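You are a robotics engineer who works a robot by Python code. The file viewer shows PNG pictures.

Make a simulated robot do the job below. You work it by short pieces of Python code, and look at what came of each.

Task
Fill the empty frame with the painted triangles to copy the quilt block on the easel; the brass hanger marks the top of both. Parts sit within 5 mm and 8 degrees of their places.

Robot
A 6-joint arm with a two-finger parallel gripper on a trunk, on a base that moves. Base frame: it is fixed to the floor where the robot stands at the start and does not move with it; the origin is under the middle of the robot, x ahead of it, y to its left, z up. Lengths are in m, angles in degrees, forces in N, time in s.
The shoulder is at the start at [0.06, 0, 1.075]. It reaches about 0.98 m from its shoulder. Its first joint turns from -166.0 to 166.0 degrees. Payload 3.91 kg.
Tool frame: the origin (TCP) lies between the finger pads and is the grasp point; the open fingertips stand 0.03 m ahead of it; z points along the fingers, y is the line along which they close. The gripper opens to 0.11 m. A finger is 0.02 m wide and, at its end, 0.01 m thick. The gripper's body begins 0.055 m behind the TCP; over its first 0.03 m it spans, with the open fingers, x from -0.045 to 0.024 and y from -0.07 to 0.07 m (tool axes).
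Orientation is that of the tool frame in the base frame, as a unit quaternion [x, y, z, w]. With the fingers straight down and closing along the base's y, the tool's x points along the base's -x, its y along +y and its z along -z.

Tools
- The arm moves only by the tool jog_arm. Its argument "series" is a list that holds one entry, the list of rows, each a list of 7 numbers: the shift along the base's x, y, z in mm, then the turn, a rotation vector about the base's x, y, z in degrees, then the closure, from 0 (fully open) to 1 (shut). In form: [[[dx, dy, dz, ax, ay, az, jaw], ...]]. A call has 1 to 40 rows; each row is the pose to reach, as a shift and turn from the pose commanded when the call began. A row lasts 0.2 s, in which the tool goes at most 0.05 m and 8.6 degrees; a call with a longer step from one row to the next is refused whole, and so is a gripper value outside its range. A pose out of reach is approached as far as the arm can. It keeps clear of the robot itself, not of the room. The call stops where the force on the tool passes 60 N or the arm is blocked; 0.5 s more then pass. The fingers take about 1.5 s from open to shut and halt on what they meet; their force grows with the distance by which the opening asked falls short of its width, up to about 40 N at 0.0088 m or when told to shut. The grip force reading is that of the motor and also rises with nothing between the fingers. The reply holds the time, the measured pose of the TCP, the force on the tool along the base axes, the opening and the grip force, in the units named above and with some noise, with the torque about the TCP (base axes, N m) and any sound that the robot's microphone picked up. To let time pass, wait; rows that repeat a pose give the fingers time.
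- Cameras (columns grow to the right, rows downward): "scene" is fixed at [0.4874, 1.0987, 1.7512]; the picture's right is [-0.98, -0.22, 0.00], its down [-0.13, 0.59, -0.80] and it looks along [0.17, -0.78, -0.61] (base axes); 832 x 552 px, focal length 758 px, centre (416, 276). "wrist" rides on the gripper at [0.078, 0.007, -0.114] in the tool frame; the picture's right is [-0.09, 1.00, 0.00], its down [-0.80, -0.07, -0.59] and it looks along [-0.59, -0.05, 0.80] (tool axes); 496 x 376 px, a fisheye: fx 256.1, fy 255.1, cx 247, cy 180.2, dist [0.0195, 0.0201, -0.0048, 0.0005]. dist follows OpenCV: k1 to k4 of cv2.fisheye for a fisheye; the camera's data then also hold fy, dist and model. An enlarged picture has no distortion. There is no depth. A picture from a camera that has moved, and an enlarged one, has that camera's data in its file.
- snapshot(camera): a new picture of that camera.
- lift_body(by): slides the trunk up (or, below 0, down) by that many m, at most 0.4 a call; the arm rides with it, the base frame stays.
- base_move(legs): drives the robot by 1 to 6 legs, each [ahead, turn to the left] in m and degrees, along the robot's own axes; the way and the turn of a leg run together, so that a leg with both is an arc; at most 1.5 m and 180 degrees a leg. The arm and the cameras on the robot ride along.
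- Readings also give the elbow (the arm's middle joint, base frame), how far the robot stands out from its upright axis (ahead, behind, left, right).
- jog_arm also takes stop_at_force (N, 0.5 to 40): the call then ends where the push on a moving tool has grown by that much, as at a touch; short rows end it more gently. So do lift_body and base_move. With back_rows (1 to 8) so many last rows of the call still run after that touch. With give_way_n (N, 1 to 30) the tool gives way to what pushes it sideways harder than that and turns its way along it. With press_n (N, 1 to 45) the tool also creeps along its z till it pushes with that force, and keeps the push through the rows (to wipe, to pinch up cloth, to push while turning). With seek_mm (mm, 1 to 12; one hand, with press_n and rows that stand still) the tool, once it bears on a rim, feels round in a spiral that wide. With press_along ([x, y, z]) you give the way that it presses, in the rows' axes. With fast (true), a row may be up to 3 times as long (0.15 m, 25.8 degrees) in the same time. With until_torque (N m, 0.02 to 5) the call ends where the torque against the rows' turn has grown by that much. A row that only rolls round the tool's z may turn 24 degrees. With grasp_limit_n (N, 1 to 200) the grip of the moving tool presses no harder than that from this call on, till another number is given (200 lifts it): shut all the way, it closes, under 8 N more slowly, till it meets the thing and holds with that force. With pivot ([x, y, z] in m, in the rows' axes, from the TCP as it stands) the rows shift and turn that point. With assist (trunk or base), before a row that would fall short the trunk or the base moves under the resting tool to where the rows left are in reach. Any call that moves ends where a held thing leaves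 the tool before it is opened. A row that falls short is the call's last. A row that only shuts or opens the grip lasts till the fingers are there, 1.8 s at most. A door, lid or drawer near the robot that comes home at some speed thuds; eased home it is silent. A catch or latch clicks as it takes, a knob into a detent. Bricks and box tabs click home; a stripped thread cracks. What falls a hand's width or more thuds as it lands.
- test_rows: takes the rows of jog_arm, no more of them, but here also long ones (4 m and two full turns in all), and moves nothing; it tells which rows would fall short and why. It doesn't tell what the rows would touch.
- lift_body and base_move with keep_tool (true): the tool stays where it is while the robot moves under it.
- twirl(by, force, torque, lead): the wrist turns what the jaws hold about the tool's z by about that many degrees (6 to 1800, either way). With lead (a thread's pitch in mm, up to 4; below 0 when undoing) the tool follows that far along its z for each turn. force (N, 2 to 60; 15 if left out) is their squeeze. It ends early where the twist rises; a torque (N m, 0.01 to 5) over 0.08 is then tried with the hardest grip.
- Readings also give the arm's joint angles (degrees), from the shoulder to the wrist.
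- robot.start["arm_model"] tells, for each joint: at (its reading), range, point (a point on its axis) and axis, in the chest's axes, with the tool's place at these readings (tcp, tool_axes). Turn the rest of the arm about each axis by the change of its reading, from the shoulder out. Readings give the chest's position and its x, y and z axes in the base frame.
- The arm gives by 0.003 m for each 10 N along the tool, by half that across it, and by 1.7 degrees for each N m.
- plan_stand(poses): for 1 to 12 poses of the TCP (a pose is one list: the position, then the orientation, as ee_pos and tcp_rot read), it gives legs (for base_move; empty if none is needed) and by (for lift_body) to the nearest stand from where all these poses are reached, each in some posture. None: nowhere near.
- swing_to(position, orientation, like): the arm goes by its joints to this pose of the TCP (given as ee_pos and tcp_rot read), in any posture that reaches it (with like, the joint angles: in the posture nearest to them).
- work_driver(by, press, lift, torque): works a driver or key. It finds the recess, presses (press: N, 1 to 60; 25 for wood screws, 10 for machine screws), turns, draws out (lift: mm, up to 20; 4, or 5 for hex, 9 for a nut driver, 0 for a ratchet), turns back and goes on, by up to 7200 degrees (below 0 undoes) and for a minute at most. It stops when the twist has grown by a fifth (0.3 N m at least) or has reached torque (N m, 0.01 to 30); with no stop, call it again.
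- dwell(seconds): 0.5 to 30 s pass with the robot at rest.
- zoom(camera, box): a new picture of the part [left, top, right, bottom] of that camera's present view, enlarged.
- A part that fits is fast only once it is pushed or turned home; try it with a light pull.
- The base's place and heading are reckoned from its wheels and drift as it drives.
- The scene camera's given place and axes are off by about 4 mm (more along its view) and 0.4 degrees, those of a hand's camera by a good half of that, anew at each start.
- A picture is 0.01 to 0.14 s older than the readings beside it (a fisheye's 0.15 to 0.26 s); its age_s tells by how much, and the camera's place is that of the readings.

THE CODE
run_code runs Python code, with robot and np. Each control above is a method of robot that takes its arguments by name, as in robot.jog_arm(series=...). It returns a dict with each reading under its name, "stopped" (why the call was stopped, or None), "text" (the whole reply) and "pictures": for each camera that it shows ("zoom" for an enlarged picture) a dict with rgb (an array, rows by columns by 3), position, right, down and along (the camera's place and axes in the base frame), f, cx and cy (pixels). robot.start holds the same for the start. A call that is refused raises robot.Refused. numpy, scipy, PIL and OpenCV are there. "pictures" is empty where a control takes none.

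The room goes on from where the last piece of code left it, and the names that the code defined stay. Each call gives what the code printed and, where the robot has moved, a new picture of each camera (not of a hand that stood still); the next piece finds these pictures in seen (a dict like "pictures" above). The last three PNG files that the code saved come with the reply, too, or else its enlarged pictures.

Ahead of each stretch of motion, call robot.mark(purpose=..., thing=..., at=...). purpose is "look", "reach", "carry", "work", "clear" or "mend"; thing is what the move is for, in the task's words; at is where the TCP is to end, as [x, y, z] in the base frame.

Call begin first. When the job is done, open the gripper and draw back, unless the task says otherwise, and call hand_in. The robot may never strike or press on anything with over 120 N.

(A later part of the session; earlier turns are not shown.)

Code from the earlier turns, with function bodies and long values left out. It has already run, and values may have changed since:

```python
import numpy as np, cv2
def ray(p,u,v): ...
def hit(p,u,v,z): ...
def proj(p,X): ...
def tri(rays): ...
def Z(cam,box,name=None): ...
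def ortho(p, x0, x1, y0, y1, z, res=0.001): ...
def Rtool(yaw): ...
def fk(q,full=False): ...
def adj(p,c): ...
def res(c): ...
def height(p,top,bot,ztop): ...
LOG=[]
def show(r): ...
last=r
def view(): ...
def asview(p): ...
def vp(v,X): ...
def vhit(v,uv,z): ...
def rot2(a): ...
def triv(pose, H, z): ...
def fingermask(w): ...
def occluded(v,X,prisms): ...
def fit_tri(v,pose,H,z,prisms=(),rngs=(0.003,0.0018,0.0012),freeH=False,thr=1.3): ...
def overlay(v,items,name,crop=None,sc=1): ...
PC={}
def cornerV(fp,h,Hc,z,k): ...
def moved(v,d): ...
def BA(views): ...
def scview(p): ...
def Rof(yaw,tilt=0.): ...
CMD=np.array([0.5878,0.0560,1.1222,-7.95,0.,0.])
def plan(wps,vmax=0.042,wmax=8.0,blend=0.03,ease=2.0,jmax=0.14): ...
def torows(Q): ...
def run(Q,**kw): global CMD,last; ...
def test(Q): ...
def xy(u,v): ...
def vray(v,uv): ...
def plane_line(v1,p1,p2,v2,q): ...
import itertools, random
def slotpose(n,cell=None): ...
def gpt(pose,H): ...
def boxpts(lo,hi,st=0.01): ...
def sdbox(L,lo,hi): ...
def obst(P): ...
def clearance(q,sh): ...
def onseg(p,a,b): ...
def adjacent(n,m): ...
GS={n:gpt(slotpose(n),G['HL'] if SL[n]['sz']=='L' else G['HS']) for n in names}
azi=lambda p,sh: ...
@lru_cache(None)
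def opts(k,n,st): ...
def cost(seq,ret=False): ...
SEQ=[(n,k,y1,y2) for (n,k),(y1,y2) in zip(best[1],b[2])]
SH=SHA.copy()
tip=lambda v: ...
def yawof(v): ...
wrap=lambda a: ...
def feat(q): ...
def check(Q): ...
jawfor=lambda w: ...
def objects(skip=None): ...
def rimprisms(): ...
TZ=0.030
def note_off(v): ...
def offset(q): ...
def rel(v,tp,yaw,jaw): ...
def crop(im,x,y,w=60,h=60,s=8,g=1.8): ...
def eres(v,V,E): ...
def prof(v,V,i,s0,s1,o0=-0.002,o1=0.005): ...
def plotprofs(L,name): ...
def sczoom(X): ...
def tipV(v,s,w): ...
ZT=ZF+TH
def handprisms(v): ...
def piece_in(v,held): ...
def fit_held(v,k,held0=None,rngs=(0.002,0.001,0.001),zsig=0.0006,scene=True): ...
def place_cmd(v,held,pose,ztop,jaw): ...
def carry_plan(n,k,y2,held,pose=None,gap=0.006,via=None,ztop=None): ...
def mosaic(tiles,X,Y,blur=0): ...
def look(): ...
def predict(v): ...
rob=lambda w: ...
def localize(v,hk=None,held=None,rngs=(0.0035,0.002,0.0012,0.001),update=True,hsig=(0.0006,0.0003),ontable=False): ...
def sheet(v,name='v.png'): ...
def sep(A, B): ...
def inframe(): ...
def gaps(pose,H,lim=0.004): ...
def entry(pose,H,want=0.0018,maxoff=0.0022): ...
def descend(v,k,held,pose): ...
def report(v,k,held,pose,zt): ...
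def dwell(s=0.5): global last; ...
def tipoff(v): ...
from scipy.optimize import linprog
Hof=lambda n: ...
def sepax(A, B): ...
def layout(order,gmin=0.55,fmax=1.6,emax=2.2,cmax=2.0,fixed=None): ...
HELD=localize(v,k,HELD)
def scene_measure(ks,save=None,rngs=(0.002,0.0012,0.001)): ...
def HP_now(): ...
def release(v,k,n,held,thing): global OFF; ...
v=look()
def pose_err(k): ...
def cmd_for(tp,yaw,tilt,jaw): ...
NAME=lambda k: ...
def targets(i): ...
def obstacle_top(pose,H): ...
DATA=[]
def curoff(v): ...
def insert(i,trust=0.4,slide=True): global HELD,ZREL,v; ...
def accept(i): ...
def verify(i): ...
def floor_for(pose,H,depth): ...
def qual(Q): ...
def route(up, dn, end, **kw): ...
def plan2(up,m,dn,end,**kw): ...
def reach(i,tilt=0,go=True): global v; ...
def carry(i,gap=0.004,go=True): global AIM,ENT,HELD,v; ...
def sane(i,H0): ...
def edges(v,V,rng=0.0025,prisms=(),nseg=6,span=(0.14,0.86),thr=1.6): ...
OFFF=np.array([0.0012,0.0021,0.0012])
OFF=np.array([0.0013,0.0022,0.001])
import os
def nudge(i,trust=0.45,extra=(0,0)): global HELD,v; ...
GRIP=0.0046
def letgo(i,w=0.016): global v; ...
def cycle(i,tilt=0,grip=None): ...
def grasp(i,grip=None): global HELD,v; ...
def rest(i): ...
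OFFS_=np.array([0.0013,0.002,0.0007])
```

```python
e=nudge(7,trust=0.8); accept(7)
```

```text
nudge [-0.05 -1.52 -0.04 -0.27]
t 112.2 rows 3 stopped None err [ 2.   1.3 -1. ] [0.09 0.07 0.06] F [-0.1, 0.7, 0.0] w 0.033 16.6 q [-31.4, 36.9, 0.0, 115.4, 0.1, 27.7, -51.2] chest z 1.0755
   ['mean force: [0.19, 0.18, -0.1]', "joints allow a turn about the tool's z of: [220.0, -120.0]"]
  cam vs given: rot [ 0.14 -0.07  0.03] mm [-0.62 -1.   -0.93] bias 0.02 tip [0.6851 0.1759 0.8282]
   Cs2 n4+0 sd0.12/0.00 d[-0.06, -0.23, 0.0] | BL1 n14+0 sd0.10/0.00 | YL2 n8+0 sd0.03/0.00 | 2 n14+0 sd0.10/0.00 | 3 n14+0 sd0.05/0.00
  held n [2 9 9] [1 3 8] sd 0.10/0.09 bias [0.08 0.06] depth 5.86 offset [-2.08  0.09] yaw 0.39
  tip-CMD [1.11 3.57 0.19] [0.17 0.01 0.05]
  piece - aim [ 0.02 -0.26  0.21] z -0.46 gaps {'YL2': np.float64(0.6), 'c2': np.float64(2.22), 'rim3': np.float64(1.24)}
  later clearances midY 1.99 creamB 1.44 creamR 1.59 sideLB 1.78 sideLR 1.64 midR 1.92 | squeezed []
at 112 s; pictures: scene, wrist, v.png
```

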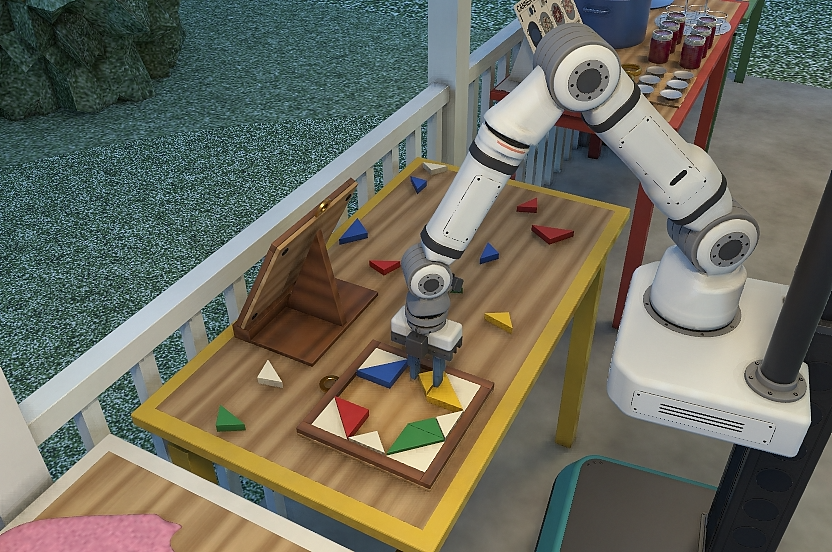

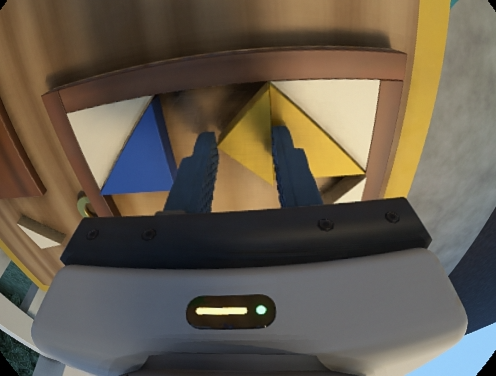

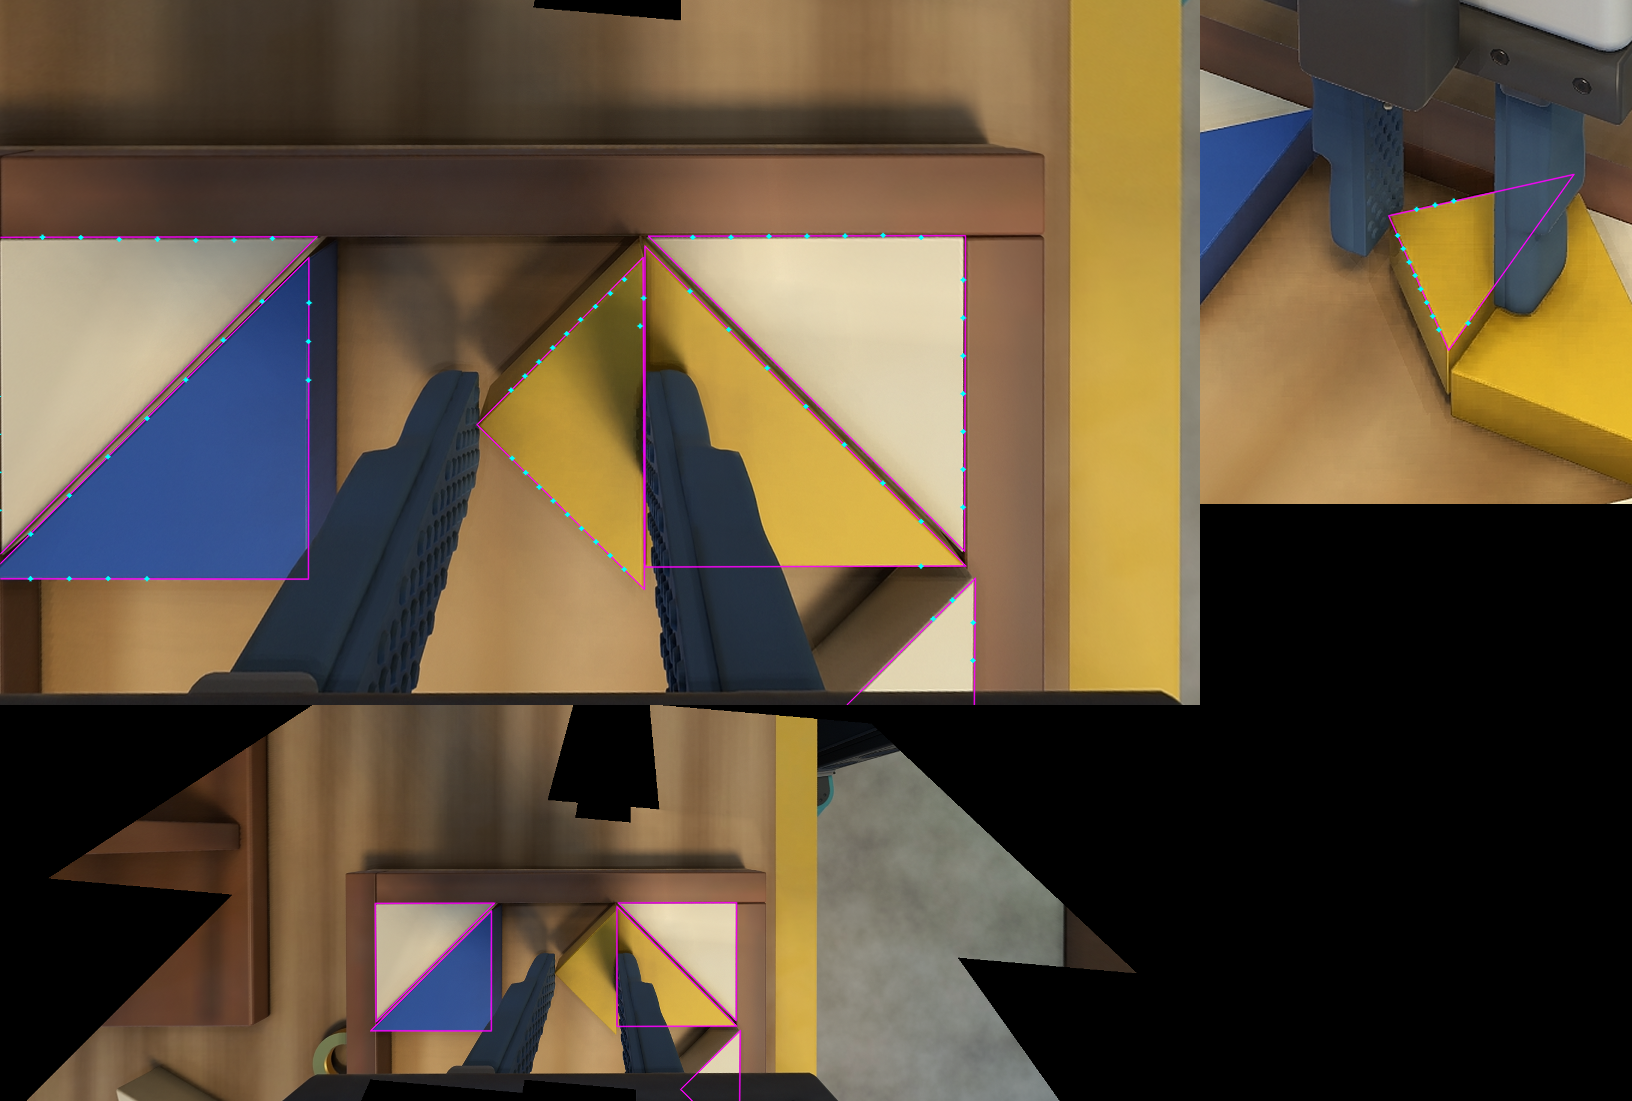

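```python
OD=[(0.708,0.003,112,0.27,2.49,0.06),(0.683,0.301,30,1.45,1.72,1.55),(0.536,-0.222,-60,1.38,1.77,0.7),(0.757,0.173,30,1.65,2.71,0.69),(0.740,-0.496,49,0.91,3.82,1.73),(0.783,0.275,-60,0.8,1.76,1.14),(0.875,-0.385,-43,1.73,2.81,0.97),(0.655,0.2,-60,1.41,1.98,1.36),(0.572,-0.119,-104,1.24,3.31,2.24),(0.636,0.261,-105,1.22,2.1,0.35),(0.483,-0.453,-98,2.6,3.8,1.61),(0.742,0.32,-15,1.15,1.1,0.55),(0.845,0.378,-12,0.15,0.49,0.68),(0.659,0.272,165,1.29,3.03,0.48),(0.595,0.075,127,1.35,3.49,1.37),(0.685,0.177,75,1.08,3.85,0.5)]
OD=[np.r_[o,0] for o in OD]; STAND=0
def ft(x,y,yaw,st): a=np.radians(yaw); return np.array([1,np.cos(a),np.sin(a),(x-.7)*5,(y-.2)*3,st*30.,st*(x-.7)*3,st*(y-.2)*3])
def pred_off(q,data=None):
    D=np.array(OD if data is None else data); A=np.array([ft(*d[:3],d[6]) for d in D])
    return ft(q[0],q[1],q[3],STAND)@np.linalg.solve(A.T@A+np.diag([1e-3]+[0.7]*7),A.T@D[:,3:6])/1000
loo=np.array([pred_off([o[0],o[1],0,o[2]],OD[:j]+OD[j+1:])*1000-o[3:6] for j,o in enumerate(OD)]); print('left-out error',loo.std(0).round(2),'plain',np.array(OD)[:,3:6].std(0).round(2))
def learn(v): OD.append(np.r_[v['cmd'][[0,1,3]],curoff(v)*1000,STAND])
def cmd_for(tp,yaw,tilt,jaw):
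    q=np.r_[tp-TZ*Rof(yaw,tilt).as_matrix()[:,2],yaw+0.1,tilt,jaw]; q[:3]-=pred_off(q); return q
def grasp(i,grip=None):
    global v,HELD
    n,k,y1,y2=SEQ[i]; pc=PC[k]; y0=yawof(v); yaw=y0+(np.degrees(pc['pose'][2])-y0)%180-90
    gq=rel(v,np.r_[gpt(pc['pose'],pc['H']),pc['z']-(grip or GRIP)],yaw,jawfor(pc['H']+0.009)); gq[:3]+=(curoff(v)-pred_off(gq))*[0.6,0.6,0.7]
    Q=np.vstack([plan([gq],vmax=0.009,ease=1),np.r_[gq[:5],jawfor(pc['H']-0.004)]]); run(Q)
    v=look(); pc['sig']=0.001; HELD=localize(v,k,None,ontable=True,hsig=(0.0015,0.00005)); tipoff(v); learn(v); pc['where']='hand'; sheet(v)
    return last['grasp_force']>6 and abs(last['gripper_width']-pc['H'])<0.0025 and piece_in(v,HELD)[3]-tip(v)[2]>0.003
def rest(i):
    global OFFF
    if not grasp(i): print('GRASP?'); return False
    H0=HELD.copy(); OFFF=pred_off([*GS[SEQ[i][0]],0,SEQ[i][3]])
    return carry(i,gap=0.005) and sane(i,H0)
def cycle(i,tilt=0):
    if not reach(i,tilt): print('REACH?'); return False
    verify(i-1); return rest(i)
def put(i,trust=0.2,slide=True):
    global OFFS_
    OFFS_=pred_off(CMD); print('  expected',(OFFS_*1000).round(2)); st,e=insert(i,trust,slide)
    if st is None: learn(v)
    return st,e,accept(i)
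letgo(7); os.remove('r.png')
if cycle(8): st,e,cm=put(8)
```

```text
left-out error [0.64 0.71 0.67] plain [0.55 0.98 0.58]
t 113.0 rows 1 stopped None err [ 2.2  1.5 -1.4] [0.   0.   0.06] F [0.2, -0.1, -0.9] w 0.0492 0.1 q [-31.4, 37.0, 0.0, 115.3, 0.1, 27.7, -51.2] chest z 1.0755
   ['mean force: [0.12, -0.25, 0.25]', "joints allow a turn about the tool's z of: [220.0, -120.0]"]
  cam vs given: rot [ 0.01 -0.03  0.03] mm [-0.83 -0.76 -0.54] bias 0.06 tip [0.6851 0.1759 0.828 ]
   Ys1 n21+0 sd0.05/0.00 | BL1 n12+0 sd0.08/0.00 | YL2 n11+0 sd0.10/0.00 d[-0.03, -0.18, 0.34] | 2 n14+0 sd0.03/0.00 | 3 n14+0 sd0.05/0.00
  in tool axes: hand moved [0.   0.05] piece moved [0.07 0.09] turned 0.13
t 113.9 rows 2 stopped None err [ 0.5  2.2 -0.1] [0.09 0.07 0.06] F [0.6, -0.8, 0.8] w 0.0492 0.0 q [-31.5, 34.3, 0.0, 115.4, 0.1, 30.2, -51.2] chest z 1.0755
   ["joints allow a turn about the tool's z of: [220.0, -120.0]"]
rows 20 min clearance 0.133 reach 0.394 0.55 roll -105.0 -51.0
t 118.3 rows 20 stopped None err [0.5 2.9 0.6] [0.1  0.05 0.26] F [0.2, 0.1, 0.0] w 0.0492 0.0 q [47.0, 43.1, 0.0, 100.9, 0.1, 36.0, -105.1] chest z 1.0755
   ["joints allow a turn about the tool's z of: [270.0, -60.0]"]
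  cam vs given: rot [-0.01 -0.05  0.15] mm [-0.48  0.42 -0.44] bias 0.07 tip [ 0.5643 -0.4624  0.8305]
   RL1 n11+0 sd0.01/0.00 | Rs1 n21+0 sd0.07/0.00 d[0.05, -0.15, 0.06]
  tip-CMD [0.49 4.49 2.34] [0.09 0.04 0.14]
  to grasp [  1.22  -0.84 -17.43]
  scene Ys1 [8 8 8] mean 0.08 sd 0.03 moved [ 0.27  0.04 -0.24]
   sideSY drop 6.3 shift to apex, along [0.16 0.18] off nominal [ 0.32 -0.19  0.11] {'YL2': 0.82, 'c2': 2.42, 'rim3': 1.42}
t 119.9 rows 4 stopped None err [ 1.7  1.7 -0.8] [ 0.16  0.2  -0.28] F [0.6, -0.3, 0.2] w 0.0329 14.7 q [47.0, 45.4, 0.0, 100.2, 0.1, 34.6, -104.5] chest z 1.0755
   ["joints allow a turn about the tool's z of: [270.0, -60.0]"]
  cam vs given: rot [-0.07 -0.07 -0.04] mm [ 0.15 -0.01 -0.28] bias 0.08 tip [ 0.5664 -0.464   0.8122]
   RL1 n10+0 sd0.02/0.00
  held n [ 3 10 10] [2 7 0] sd 0.09/0.05 bias [0.08 0.06] depth 5.48 offset [ 0.25 -0.13] yaw 0.39
  tip-CMD [2.09 3.25 0.87] [ 0.1   0.04 -0.17]
  plan: final [-0.    0.25] entry [-1.18 -2.2 ] clear 2.00 worst later 1.45
rows 26 min clearance 0.1 reach 0.416 0.593 roll -105.0 -43.0
t 125.3 rows 26 stopped None err [ 1.3  0.7 -2.5] [-0.09 -0.07  0.18] F [0.2, 0.3, -0.8] w 0.0329 14.5 q [-39.5, 46.6, 0.0, 90.9, -0.1, 42.5, -42.9] chest z 1.0756
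   ['mean force: [0.07, 0.32, -0.22]', "joints allow a turn about the tool's z of: [210.0, -130.0]"]
  cam vs given: rot [-0.02 -0.04 -0.04] mm [-0.27  0.76 -0.23] bias 0.04 tip [0.7546 0.2967 0.8413]
   Cs1 n0+15 sd0.00/0.06 | Gs2 n21+0 sd0.06/0.00 | GL1 n18+0 sd0.05/0.00 d[0.03, -0.13, 0.07] | Ys1 n0+5 sd0.00/0.01 | Cs2 n20+1 sd0.08/0.05 d[0.13, -0.15, -0.15] | BL1 n0+13 sd0.00/0.24 | RL2 n10+0 sd0.13/0.00 | YL2 n0+15 sd0.00/0.14 | 0 n6+0 sd0.57/0.00 | 1 n11+0 sd0.03/0.00 | 2 n0+4 sd0.00/0.01 | 3 n0+5 sd0.00/0.07
  held n [ 3 10 10] [2 7 0] sd 0.04/1.54 bias [0.04 0.03] depth 5.62 offset [ 0.21 -0.14] yaw 0.46
  tip-CMD [ 1.71  1.45 -0.32] [-0.11 -0.01  0.01]
  piece - aim [ 0.92 -0.97  0.19] z -0.79 gaps {'Cs3': np.float64(3.23), 'RL2': np.float64(0.64), 'c0': np.float64(3.94)}
  sane True slip [ 0.01 -0.04  0.07  0.13] refs 144
  expected [0.82 2.43 0.61]
  drop 6.8 move [ -0.19   0.24 -13.13  -0.18]
t 127.0 rows 8 stopped None err [ 1.6  0.9 -2.6] [-0.09 -0.07  0.36] F [-0.6, -0.4, 0.0] w 0.0329 14.2 q [-39.8, 48.0, 0.0, 90.6, -0.1, 41.4, -42.7] chest z 1.0755
   ['mean force: [-0.3, 0.11, -0.2]', "joints allow a turn about the tool's z of: [210.0, -130.0]"]
  cam vs given: rot [-0.07 -0.11  0.06] mm [-0.36 -2.15 -1.5 ] bias 0.04 tip [0.7542 0.299  0.8288]
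   Cs1 n0+10 sd0.00/0.03 | Gs2 n21+0 sd0.05/0.00 | GL1 n17+0 sd0.04/0.00 | Ys1 n0+5 sd0.00/0.01 | Cs2 n18+2 sd0.09/0.21 | BL1 n0+13 sd0.00/0.19 | RL2 n10+0 sd0.08/0.00 | YL2 n0+13 sd0.00/0.11 | 0 n6+0 sd0.32/0.00 | 1 n11+0 sd0.02/0.00 | 2 n0+3 sd0.00/0.02 | 3 n0+4 sd0.00/0.05
  held n [ 3 10 10] [2 7 0] sd 0.10/1.11 bias [0.1  0.04] depth 5.64 offset [ 0.07 -0.15] yaw 0.82
  tip-CMD [0.58 1.76 0.28] [-0.1  -0.05  0.19]
  piece - aim [-0.64 -0.9   0.54] z -0.12 gaps {'Cs3': np.float64(0.91), 'RL2': np.float64(1.34), 'c0': np.float64(3.3), 'rim1': np.float64(2.32)}
  later clearances sideLG 1.02 midY 1.93 creamB 1.45 creamR 1.51 sideLB 1.73 midG 1.61 sideLR 1.40 midR 1.97 | squeezed []
at 127 s; pictures: scene, wrist, v.png
```

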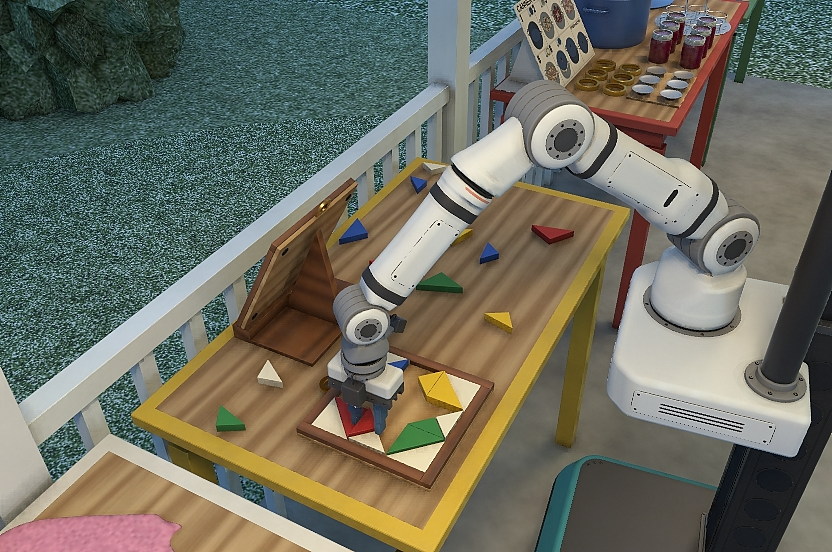

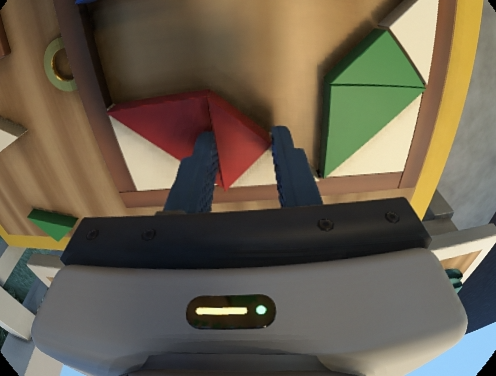

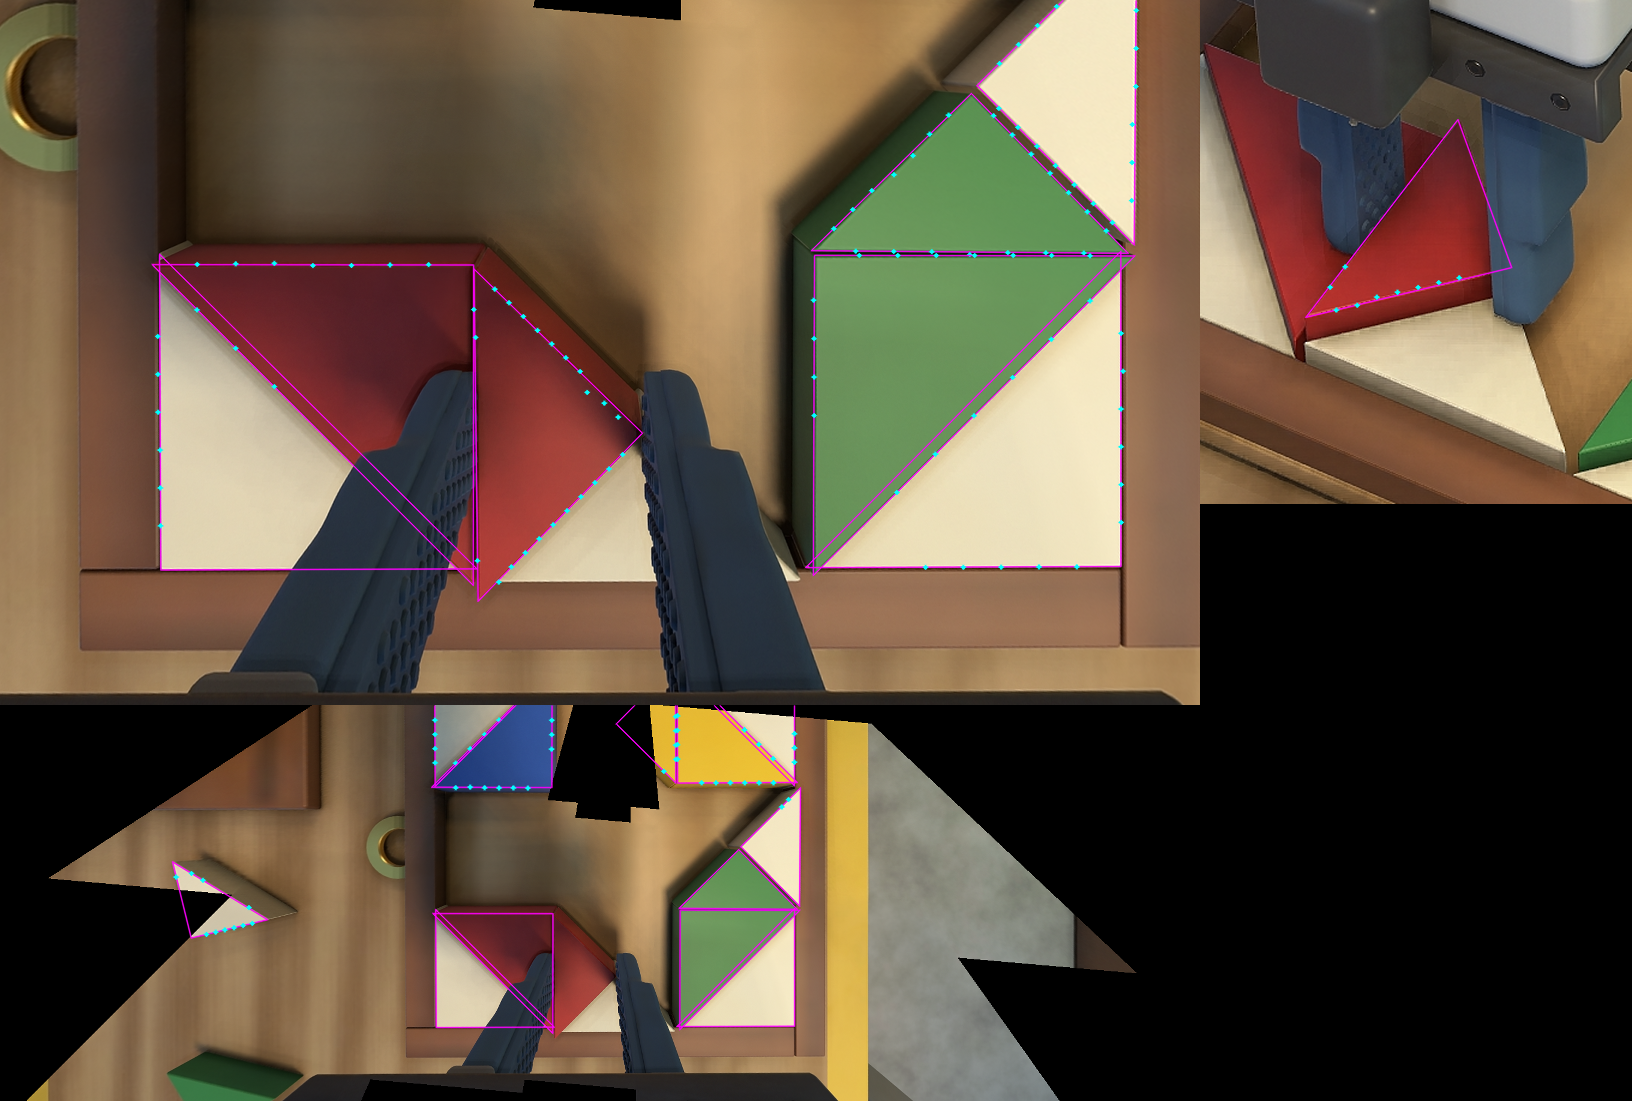

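```python
def regular(v,k,held):
    # the long side lies flat on its pad: pull the in-hand turn and centring toward their usual values
    x=piece_in(v,held); H=PC[k]['H']; y0=yawof(v); g=gpt(x[:3],H); Y=rot2(np.radians(y0)); o=(g-tip(v)[:2])@Y
    dy=(np.degrees(x[2])-y0)%180-90; a=x[2]+np.radians(0.75*(0.15-dy)); o[1]+=0.6*(-0.00007-o[1]); g=tip(v)[:2]+Y@o
    V=triv(np.r_[g-H/2*np.array([np.cos(a),np.sin(a)]),a],H,x[3]); return (V-v['t'])@v['R']
_loc=localize
def localize(v,hk=None,held=None,**kw):
    if hk and not kw.get('ontable'): kw.setdefault('hsig',(0.00025,0.0002))
    h=_loc(v,hk,held,**kw); return regular(v,hk,h) if hk else None
HELD=regular(v,SEQ[8][1],HELD); report(v,SEQ[8][1],HELD,AIM,ZREL)
e=nudge(8,trust=0.8); accept(8)
```

```text
piece - aim [-0.72 -1.03  0.04] z -0.12 gaps {'Cs3': np.float64(1.19), 'RL2': np.float64(1.67), 'c0': np.float64(3.22), 'rim1': np.float64(2.46)}
  nudge [ 0.68  0.9   0.06 -0.04]
t 127.8 rows 3 stopped None err [ 1.1  0.5 -0.4] [-0.09 -0.07  0.4 ] F [0.0, 0.5, 0.0] w 0.0329 14.0 q [-39.7, 48.0, 0.0, 90.3, -0.1, 41.6, -42.7] chest z 1.0755
   ['mean force: [-0.06, -0.39, -0.08]', "joints allow a turn about the tool's z of: [210.0, -130.0]"]
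  cam vs given: rot [-0.02 -0.08  0.08] mm [-0.58 -2.08  0.3 ] bias 0.04 tip [0.7553 0.2993 0.8298]
   Cs1 n0+11 sd0.00/0.05 | Gs2 n21+0 sd0.06/0.00 | GL1 n18+0 sd0.04/0.00 | Ys1 n0+5 sd0.00/0.01 | Cs2 n17+2 sd0.04/0.13 | BL1 n0+13 sd0.00/0.20 | RL2 n10+0 sd0.08/0.00 | YL2 n0+12 sd0.00/0.09 | 0 n6+0 sd0.58/0.00 | 1 n12+0 sd0.02/0.00 | 2 n0+3 sd0.00/0.02 | 3 n0+4 sd0.00/0.07
  held n [ 3 10 10] [2 7 0] sd 0.07/1.26 bias [0.04 0.04] depth 5.65 offset [ 0.17 -0.11] yaw 0.48
  tip-CMD [1.01 1.21 1.2 ] [-0.1  -0.02  0.23]
  piece - aim [ 0.39 -0.6  -0.05] z 0.87 gaps {'Cs3': np.float64(1.41), 'RL2': np.float64(0.73), 'c0': np.float64(2.01), 'rim1': np.float64(1.75)}
  later clearances sideLG 1.37 midY 1.93 creamB 1.45 creamR 1.65 sideLB 1.73 sideLR 1.40 | squeezed []
at 128 s; pictures: scene, wrist, v.png
```

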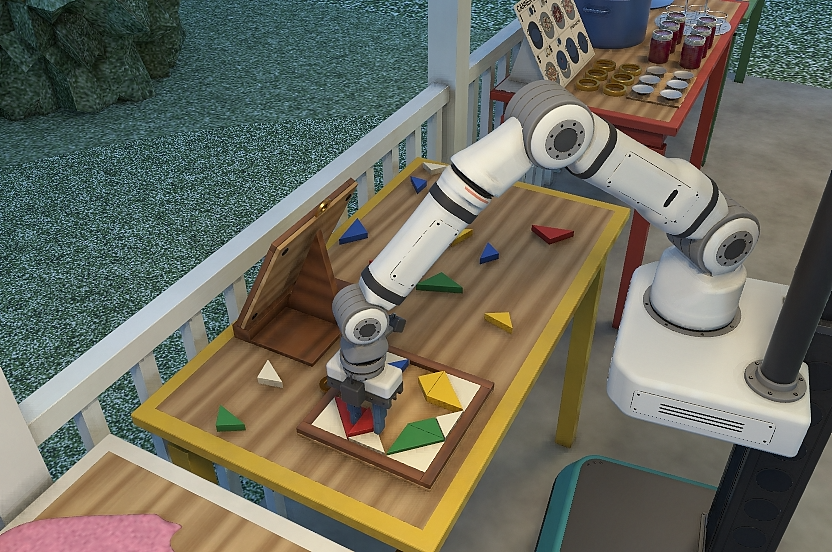

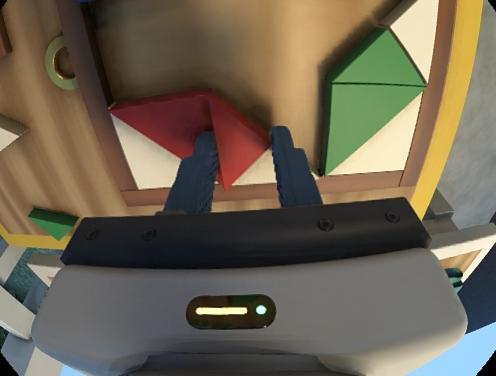

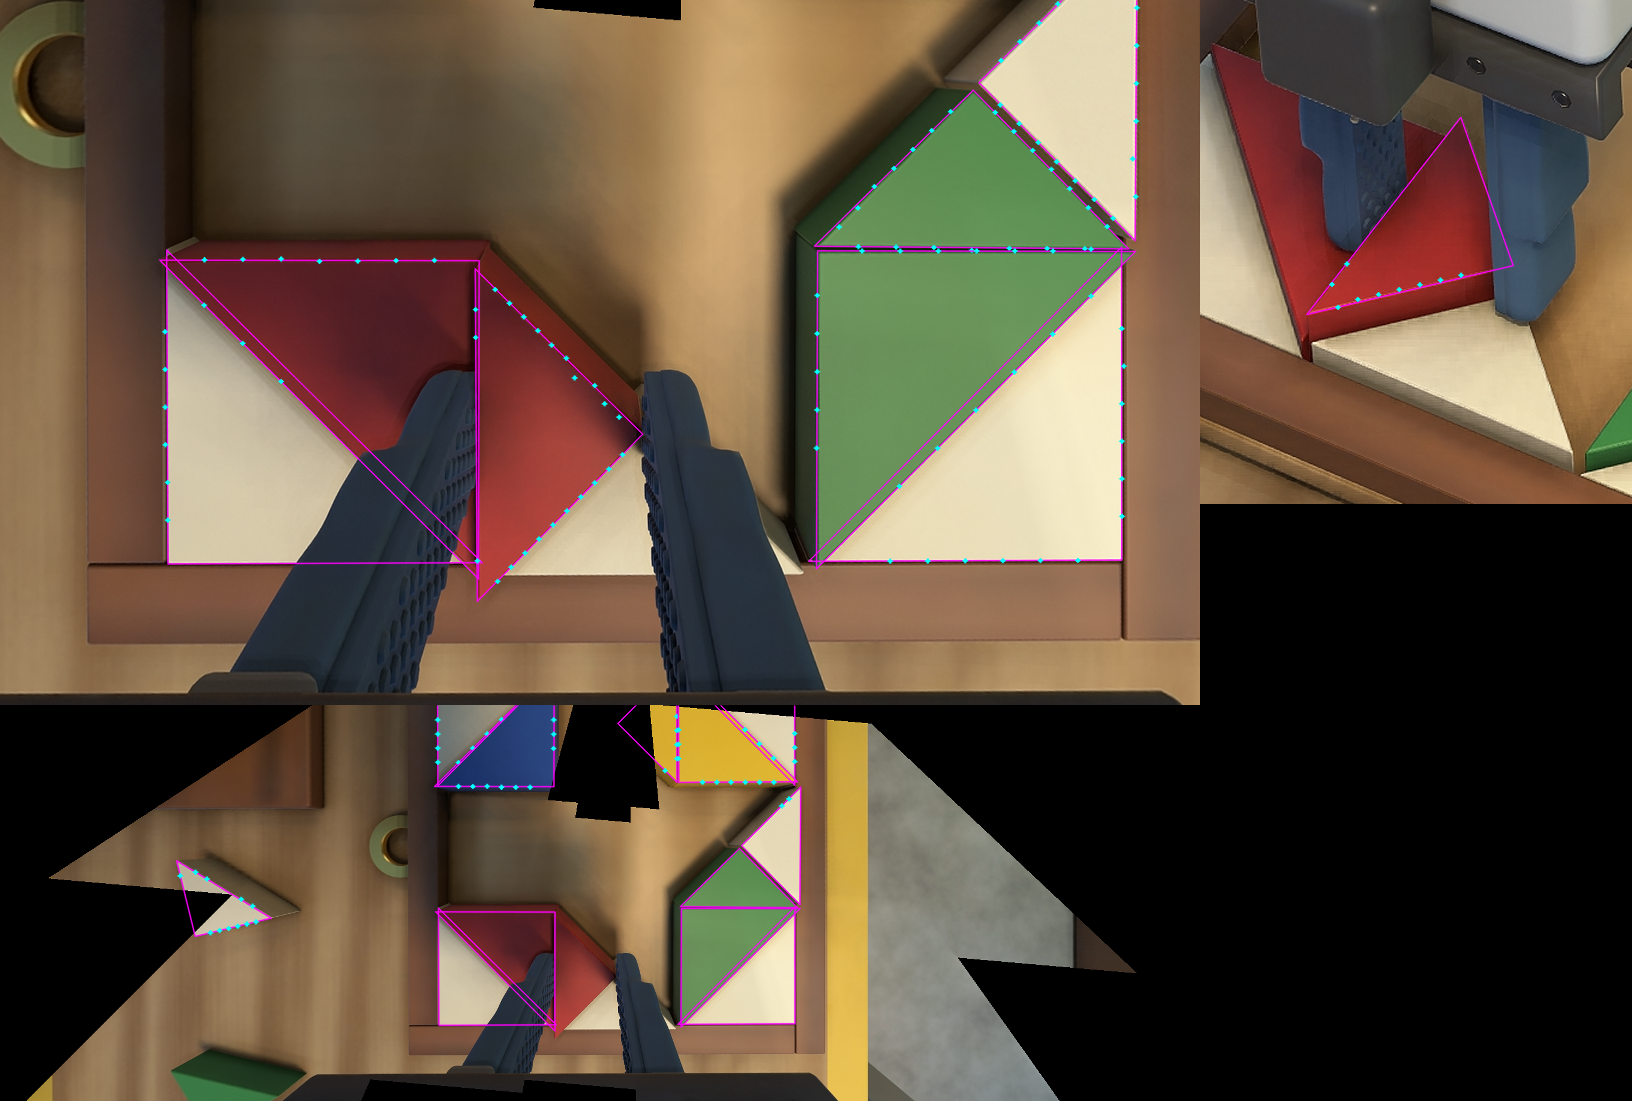

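```python
def layout(order,gmin=0.55,fmax=1.6,emax=3.8,cmax=2.2,fixed=None):
    fixed=[B for B,_ in inframe().values()] if fixed is None else fixed
    N=len(order); P=[triv(slotpose(n),Hof(n),0)[:,:2] for n in order]; nv=10*N+1; A=[];b=[]
    def row(items,rhs):
        a=np.zeros(nv)
        for i,c in items: a[i]+=c
        A.append(a); b.append(rhs)
    for j in range(N):
        f,e,c,af,ae,sl=10*j,10*j+2,10*j+4,10*j+5,10*j+7,10*j+9
        for i,B in [(None,B) for B in fixed]+[(i,P[i]) for i in range(j)]:
            g,n_=sepax(P[j],B); g*=1000
            if g>9: continue
            oth=[] if i is None else [(10*i,n_[0]),(10*i+1,n_[1])]
            row([(f,-n_[0]),(f+1,-n_[1]),(sl,-1)]+oth,g-gmin); row([(e,-n_[0]),(e+1,-n_[1]),(c,1)]+oth,g)
        for d_ in(0,1):
            for s_ in(1,-1): row([(f+d_,s_),(af+d_,-1)],0); row([(e+d_,s_),(f+d_,-s_),(ae+d_,-1)],0)
        row([(nv-1,1),(c,-1)],0)
    cst=np.r_[np.tile([0,0,0,0,-1,0.06,0.06,0.06,0.06,30],N),-8]
    bd=[(-fmax,fmax)]*2+[(-6,6)]*2+[(None,cmax)]+[(0,None)]*2+[(0,emax)]*2+[(0,None)]
    s=linprog(cst,A_ub=np.array(A),b_ub=b,bounds=bd*N+[(None,None)],method='highs'); X=s.x[:-1].reshape(N,10)
    return X,s.x[-1]
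def insert(i,trust=0.4,slide=True):
    global v,HELD,ZREL
    n,k,y1,y2=SEQ[i]; H=PC[k]['H']; x=piece_in(v,HELD); depth=x[3]-tip(v)[2]+0.0105*abs(np.sin(np.radians(CMD[4])))
    ZREL=max(floor_for(AIM,H,depth),floor_for(ENT,H,depth)); o0=curoff(v); corr=(o0-OFFS_)*(1-trust)
    qe=place_cmd(v,HELD,ENT,ZREL,CMD[5]); qa=place_cmd(v,HELD,AIM,ZREL,CMD[5]); qe[:3]+=corr; qa[:3]+=corr
    print('  drop %.1f'%((ZREL-ZT)*1000),'move',((qe-CMD)[:4]*[1000,1000,1000,1]).round(2))
    a=qe.copy(); a[2]=CMD[2]-0.001; b=a.copy(); b[2]=CMD[2]-0.0025; m=int(np.ceil((b[2]-qe[2])/0.004))
    Q=[a,b]+[b+(qe-b)*(j+1)/m for j in range(m)]
    Q+=[(qe+qa)/2,qa,qa,qa] if slide else [qe,qe]
    r=run(np.array(Q),stop_at_force=5); v=look(); HELD=localize(v,k,HELD); tipoff(v); DATA.append((n,o0,curoff(v))); e=report(v,k,HELD,AIM,ZREL); sheet(v); return r['stopped'],e
accept(8); letgo(8); os.remove('r.png')
ok=cycle(9)
```

```text
later clearances sideLG 1.37 midY 1.93 creamB 1.45 creamR 1.63 sideLB 1.73 sideLR 1.40 | squeezed []
t 128.6 rows 1 stopped None err [ 1.3  1.  -0.9] [ 0.07 -0.09  0.08] F [-0.8, 0.2, -1.1] w 0.0491 0.1 q [-39.8, 48.1, 0.0, 90.2, -0.1, 41.7, -42.4] chest z 1.0755
   ['mean force: [0.15, -0.13, 0.06]', "joints allow a turn about the tool's z of: [210.0, -130.0]"]
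  cam vs given: rot [-0.08 -0.06 -0.06] mm [-1.46 -1.16 -0.55] bias 0.04 tip [0.7554 0.2998 0.8293]
   Cs1 n0+11 sd0.00/0.06 | Gs2 n21+0 sd0.05/0.00 | GL1 n15+0 sd0.05/0.00 | Ys1 n0+4 sd0.00/0.01 | Cs2 n17+2 sd0.05/0.39 | BL1 n0+13 sd0.00/0.07 | Cs3 n11+0 sd0.01/0.00 | Rs1 n21+0 sd0.07/0.00 d[0.36, -0.22, 0.23] | RL2 n17+0 sd0.08/0.00 d[0.13, -0.09, -0.06] | YL2 n0+12 sd0.00/0.11 | 0 n5+0 sd0.54/0.00 | 1 n10+0 sd0.03/0.00 | 2 n0+3 sd0.00/0.02 | 3 n0+4 sd0.00/0.06
  in tool axes: hand moved [0.48 0.01] piece moved [-0.11 -0.4 ] turned 0.23
t 129.5 rows 2 stopped None err [ 1.1  2.5 -0.3] [ 0.07 -0.09  0.08] F [0.2, 1.0, -0.1] w 0.0491 0.1 q [-39.8, 46.2, 0.0, 90.1, -0.1, 43.7, -42.3] chest z 1.0755
   ["joints allow a turn about the tool's z of: [210.0, -130.0]"]
rows 15 min clearance 0.077 reach 0.479 0.596 roll -42.0 -20.0
t 132.9 rows 15 stopped None err [0.9 1.9 1.6] [-0.01  0.23  0.12] F [-0.1, 0.0, 0.0] w 0.0643 0.0 q [5.8, 37.4, 0.0, 113.4, -0.1, 29.5, -19.3] chest z 1.0755
   ["joints allow a turn about the tool's z of: [190.0, -150.0]"]
  cam vs given: rot [-0.11  0.18 -0.15] mm [-2.08 -0.02 -0.03] bias 0.08 tip [ 0.72   -0.1299  0.8323]
   GL2 n21+0 sd0.06/0.00 d[0.03, -0.2, -0.11] | Ys2 n0+16 sd0.00/0.16 | Bs1 n10+10 sd0.12/0.06 d[0.13, 0.01, 0.01] | YL1 n5+14 sd0.05/0.07
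  tip-CMD [0.84 2.34 3.7 ] [-0.06  0.34 -0.16]
  to grasp [  0.5   -0.16 -19.23]
  scene Rs1 [8 8 8] mean 0.02 sd 0.02 moved [-0.17  0.17 -0.23]
   sideSR drop 7.7 shift to apex, along [-0.19 -0.01] off nominal [ 0.57 -0.39 -0.05] {'Cs3': 1.57, 'RL2': 0.66, 'c0': 1.87, 'rim1': 1.75}
t 135.0 rows 4 stopped None err [ 0.6  1.8 -0.2] [ 0.12 -0.11  0.16] F [0.1, 0.4, -0.1] w 0.0476 15.5 q [5.8, 39.5, 0.0, 113.7, 0.2, 26.8, -19.6] chest z 1.0755
   ["joints allow a turn about the tool's z of: [190.0, -150.0]"]
  cam vs given: rot [-0.05  0.09 -0.22] mm [-0.54 -1.12 -0.31] bias 0.04 tip [ 0.72   -0.1298  0.8128]
   Ys2 n0+11 sd0.00/0.10 | Bs1 n9+10 sd0.09/0.02 | YL1 n0+17 sd0.00/0.08 d[-0.17, 0.13, -0.08]
  held n [ 4 10 10] [4 6 4] sd 0.09/0.15 bias [0.17 0.04] depth 4.94 offset [ 0.09 -0.08] yaw 0.18
  tip-CMD [0.69 2.67 1.55] [ 0.03  0.1  -0.16]
  plan: final [-0.06  1.12] entry [-0.28 -1.17] clear 1.37 worst later 1.37
rows 17 min clearance 0.105 reach 0.471 0.559 roll -19.0 94.0
t 138.5 rows 17 stopped None err [0.5 0.7 0.5] [-0.06 -0.1   0.05] F [1.0, -0.3, -0.2] w 0.0476 16.0 q [-41.3, 42.7, 0.0, 98.9, -0.1, 38.2, 93.8] chest z 1.0756
   ['mean force: [-0.34, 0.11, -0.57]', "joints allow a turn about the tool's z of: [80.0, -260.0]"]
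  cam vs given: rot [-0.08  0.11 -0.14] mm [-1.34  0.09 -0.48] bias 0.04 tip [0.7149 0.2915 0.8429]
   Gs2 n16+0 sd0.04/0.00 | GL1 n13+0 sd0.09/0.00 d[-0.1, -0.28, -0.03] | Cs2 n21+0 sd0.03/0.00 | Cs3 n11+0 sd0.09/0.00 d[-0.16, -0.06, 0.03] | Rs1 n5+0 sd0.03/0.00 d[0.23, -0.18, -0.14] | YL2 n8+0 sd0.10/0.00 | 0 n8+0 sd0.01/0.00 | 1 n14+0 sd0.03/0.00 | 2 n9+0 sd0.01/0.00
  held n [ 4 10 10] [2 7 0] sd 0.06/0.68 bias [0.08 0.04] depth 4.89 offset [0.09 0.02] yaw -0.05
  tip-CMD [-0.48  0.8   1.09] [ 0.05  0.02 -0.19]
  piece - aim [-1.51 -0.81 -0.15] z 0.09 gaps {'Gs2': np.float64(0.3), 'GL1': np.float64(0.23), 'Cs3': np.float64(2.81), 'Rs1': np.float64(3.66), 'c1': np.float64(2.12), 'rim1': np.float64(2.84)}
  sane True slip [ 0.05  0.   -0.06 -0.05] refs 105
at 139 s; pictures: scene, wrist, v.png
```

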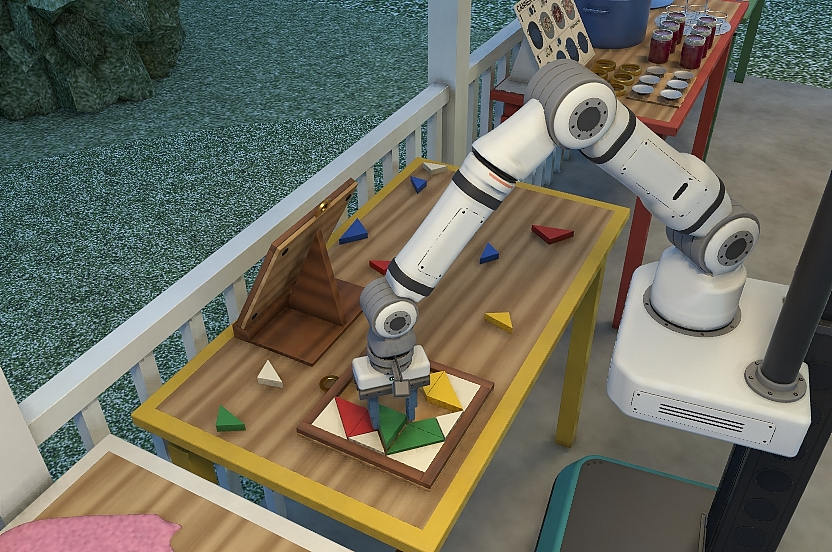

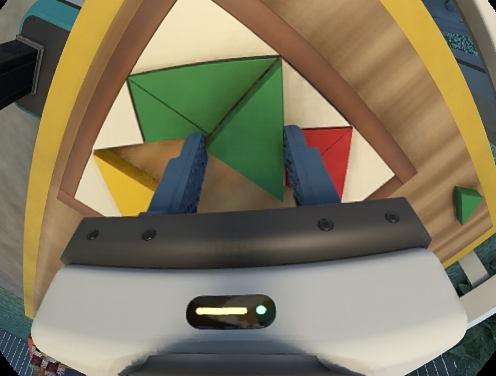

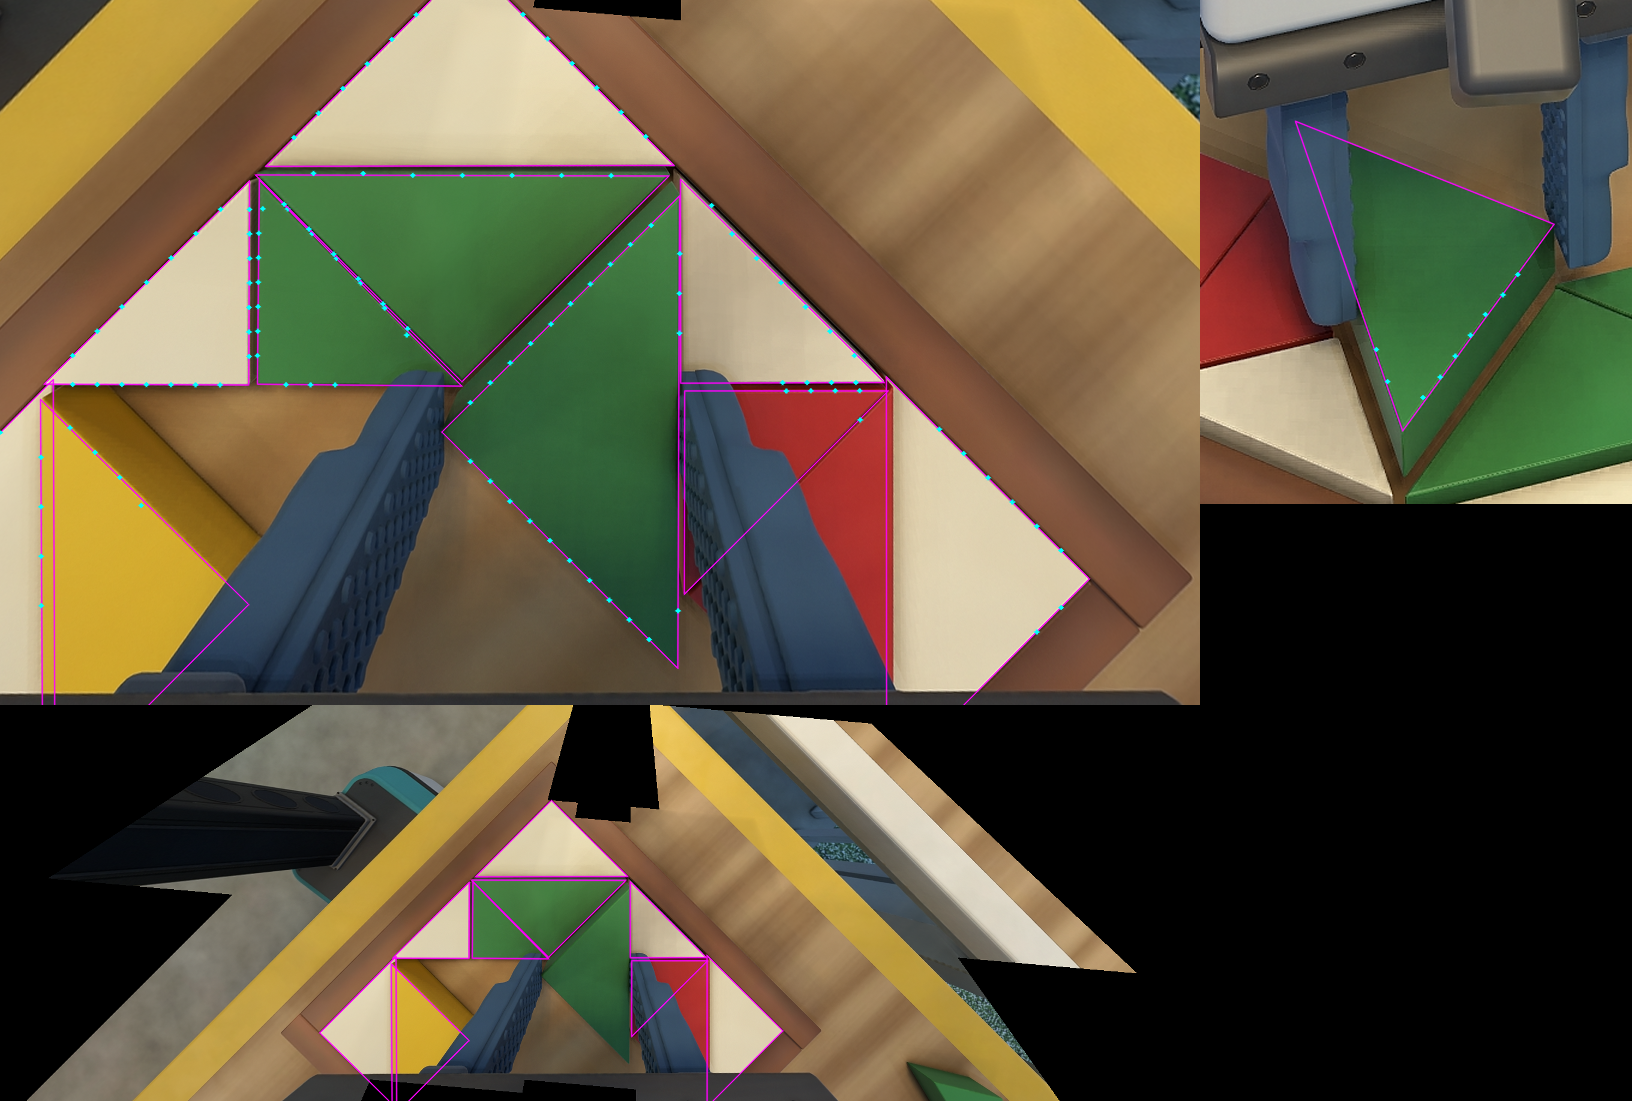

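```python
def seps(A,Bs,D):
    # min gap of polygon A shifted by each row of D to all polygons Bs
    out=np.full(len(D),1e9)
    for B in Bs:
        g=[]
        for P,Q_,sg in((A,B,-1),(B,A,1)):
            e=np.roll(P,-1,0)-P; n=np.c_[e[:,1],-e[:,0]]/np.linalg.norm(e,axis=1)[:,None]; g0=(((Q_[None]-P[:,None])*n[:,None]).sum(2)).min(1); g.append(g0[None]+sg*D@n.T)
        out=np.minimum(out,np.hstack(g).max(1))
    return out
def entry(aim,H,want=0.0022,maxoff=0.0055):
    A=triv(aim,H,0)[:,:2]; Bs=[B for B,_ in inframe().values() if sep(A,B)<0.012]
    a=np.arange(-maxoff,maxoff+1e-6,0.0001); D=np.array(list(itertools.product(a,a))); D=D[np.linalg.norm(D,axis=1)<=maxoff]
    c=seps(A,Bs,D); g0=seps(A,Bs,np.zeros((1,2)))[0]; path=np.min([seps(A,Bs,D*t) for t in(0.25,0.5,0.75)],0)
    sc=np.minimum(c,want)-0.1*np.linalg.norm(D,axis=1)-(path<min(g0,0.0005)-1e-4); j=sc.argmax(); return aim+np.r_[D[j],0],c[j]
def targets(i):
    X,cm=layout([s_[0] for s_ in SEQ[i:]]); sp=slotpose(SEQ[i][0]); aim=sp+np.r_[X[0,:2]/1000,0]; ent,c=entry(aim,Hof(SEQ[i][0]))
    print('  plan: final',X[0,:2].round(2),'entry',((ent-aim)[:2]*1000).round(2),'clear %.2f'%(c*1000),{a:float(b) for a,b in gaps(ent,Hof(SEQ[i][0])).items()}); return aim,ent
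AIM,ENT=targets(9)
st,e,cm=put(9,trust=0.3)
```

```text
plan: final [-0.28  1.18] entry [ 0.4 -4.1] clear 2.21 {'Gs2': 2.21, 'GL1': 2.58, 'Cs3': 2.24, 'Rs1': 2.93, 'RL2': 3.88}
  expected [1.1  1.58 0.96]
  drop 6.1 move [  0.89  -2.65 -13.91   0.15]
t 140.5 rows 9 stopped None err [ 0.1  2.2 -1. ] [-0.06 -0.1  -0.1 ] F [0.8, 0.1, -1.0] w 0.0476 15.7 q [-41.4, 44.4, 0.0, 98.4, -0.1, 37.0, 93.8] chest z 1.0755
   ['mean force: [0.24, -0.24, -0.06]', "joints allow a turn about the tool's z of: [80.0, -260.0]"]
  cam vs given: rot [-0.07  0.02 -0.15] mm [-1.3  -1.78 -1.2 ] bias 0.04 tip [0.7162 0.2934 0.8287]
   Gs2 n13+0 sd0.01/0.00 | GL1 n12+0 sd0.09/0.00 d[-0.15, -0.01, -0.05] | Cs2 n21+0 sd0.03/0.00 | Cs3 n9+0 sd0.03/0.00 | Rs1 n3+0 sd0.04/0.00 d[0.2, -0.12, -0.18] | YL2 n7+0 sd0.09/0.00 | 0 n7+0 sd0.01/0.00 | 1 n12+0 sd0.03/0.00 | 2 n3+3 sd0.01/0.02
  held n [ 4 10 10] [2 7 0] sd 0.08/0.65 bias [0.12 0.05] depth 4.88 offset [0.06 0.02] yaw -0.04
  tip-CMD [0.38 1.27 0.79] [-0.01 -0.04 -0.28]
  piece - aim [-0.24 -0.09 -0.08] z -0.22 gaps {'Gs2': np.float64(2.57), 'GL1': np.float64(1.06), 'Cs3': np.float64(0.66), 'Rs1': np.float64(1.54), 'RL2': np.float64(3.1), 'c1': np.float64(1.08), 'rim1': np.float64(0.65)}
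  later clearances midY 1.87 creamB 1.45 creamR 1.57 sideLB 1.70 sideLR 1.41 midR 1.96 | squeezed []
at 141 s; pictures: scene, wrist, v.png
```

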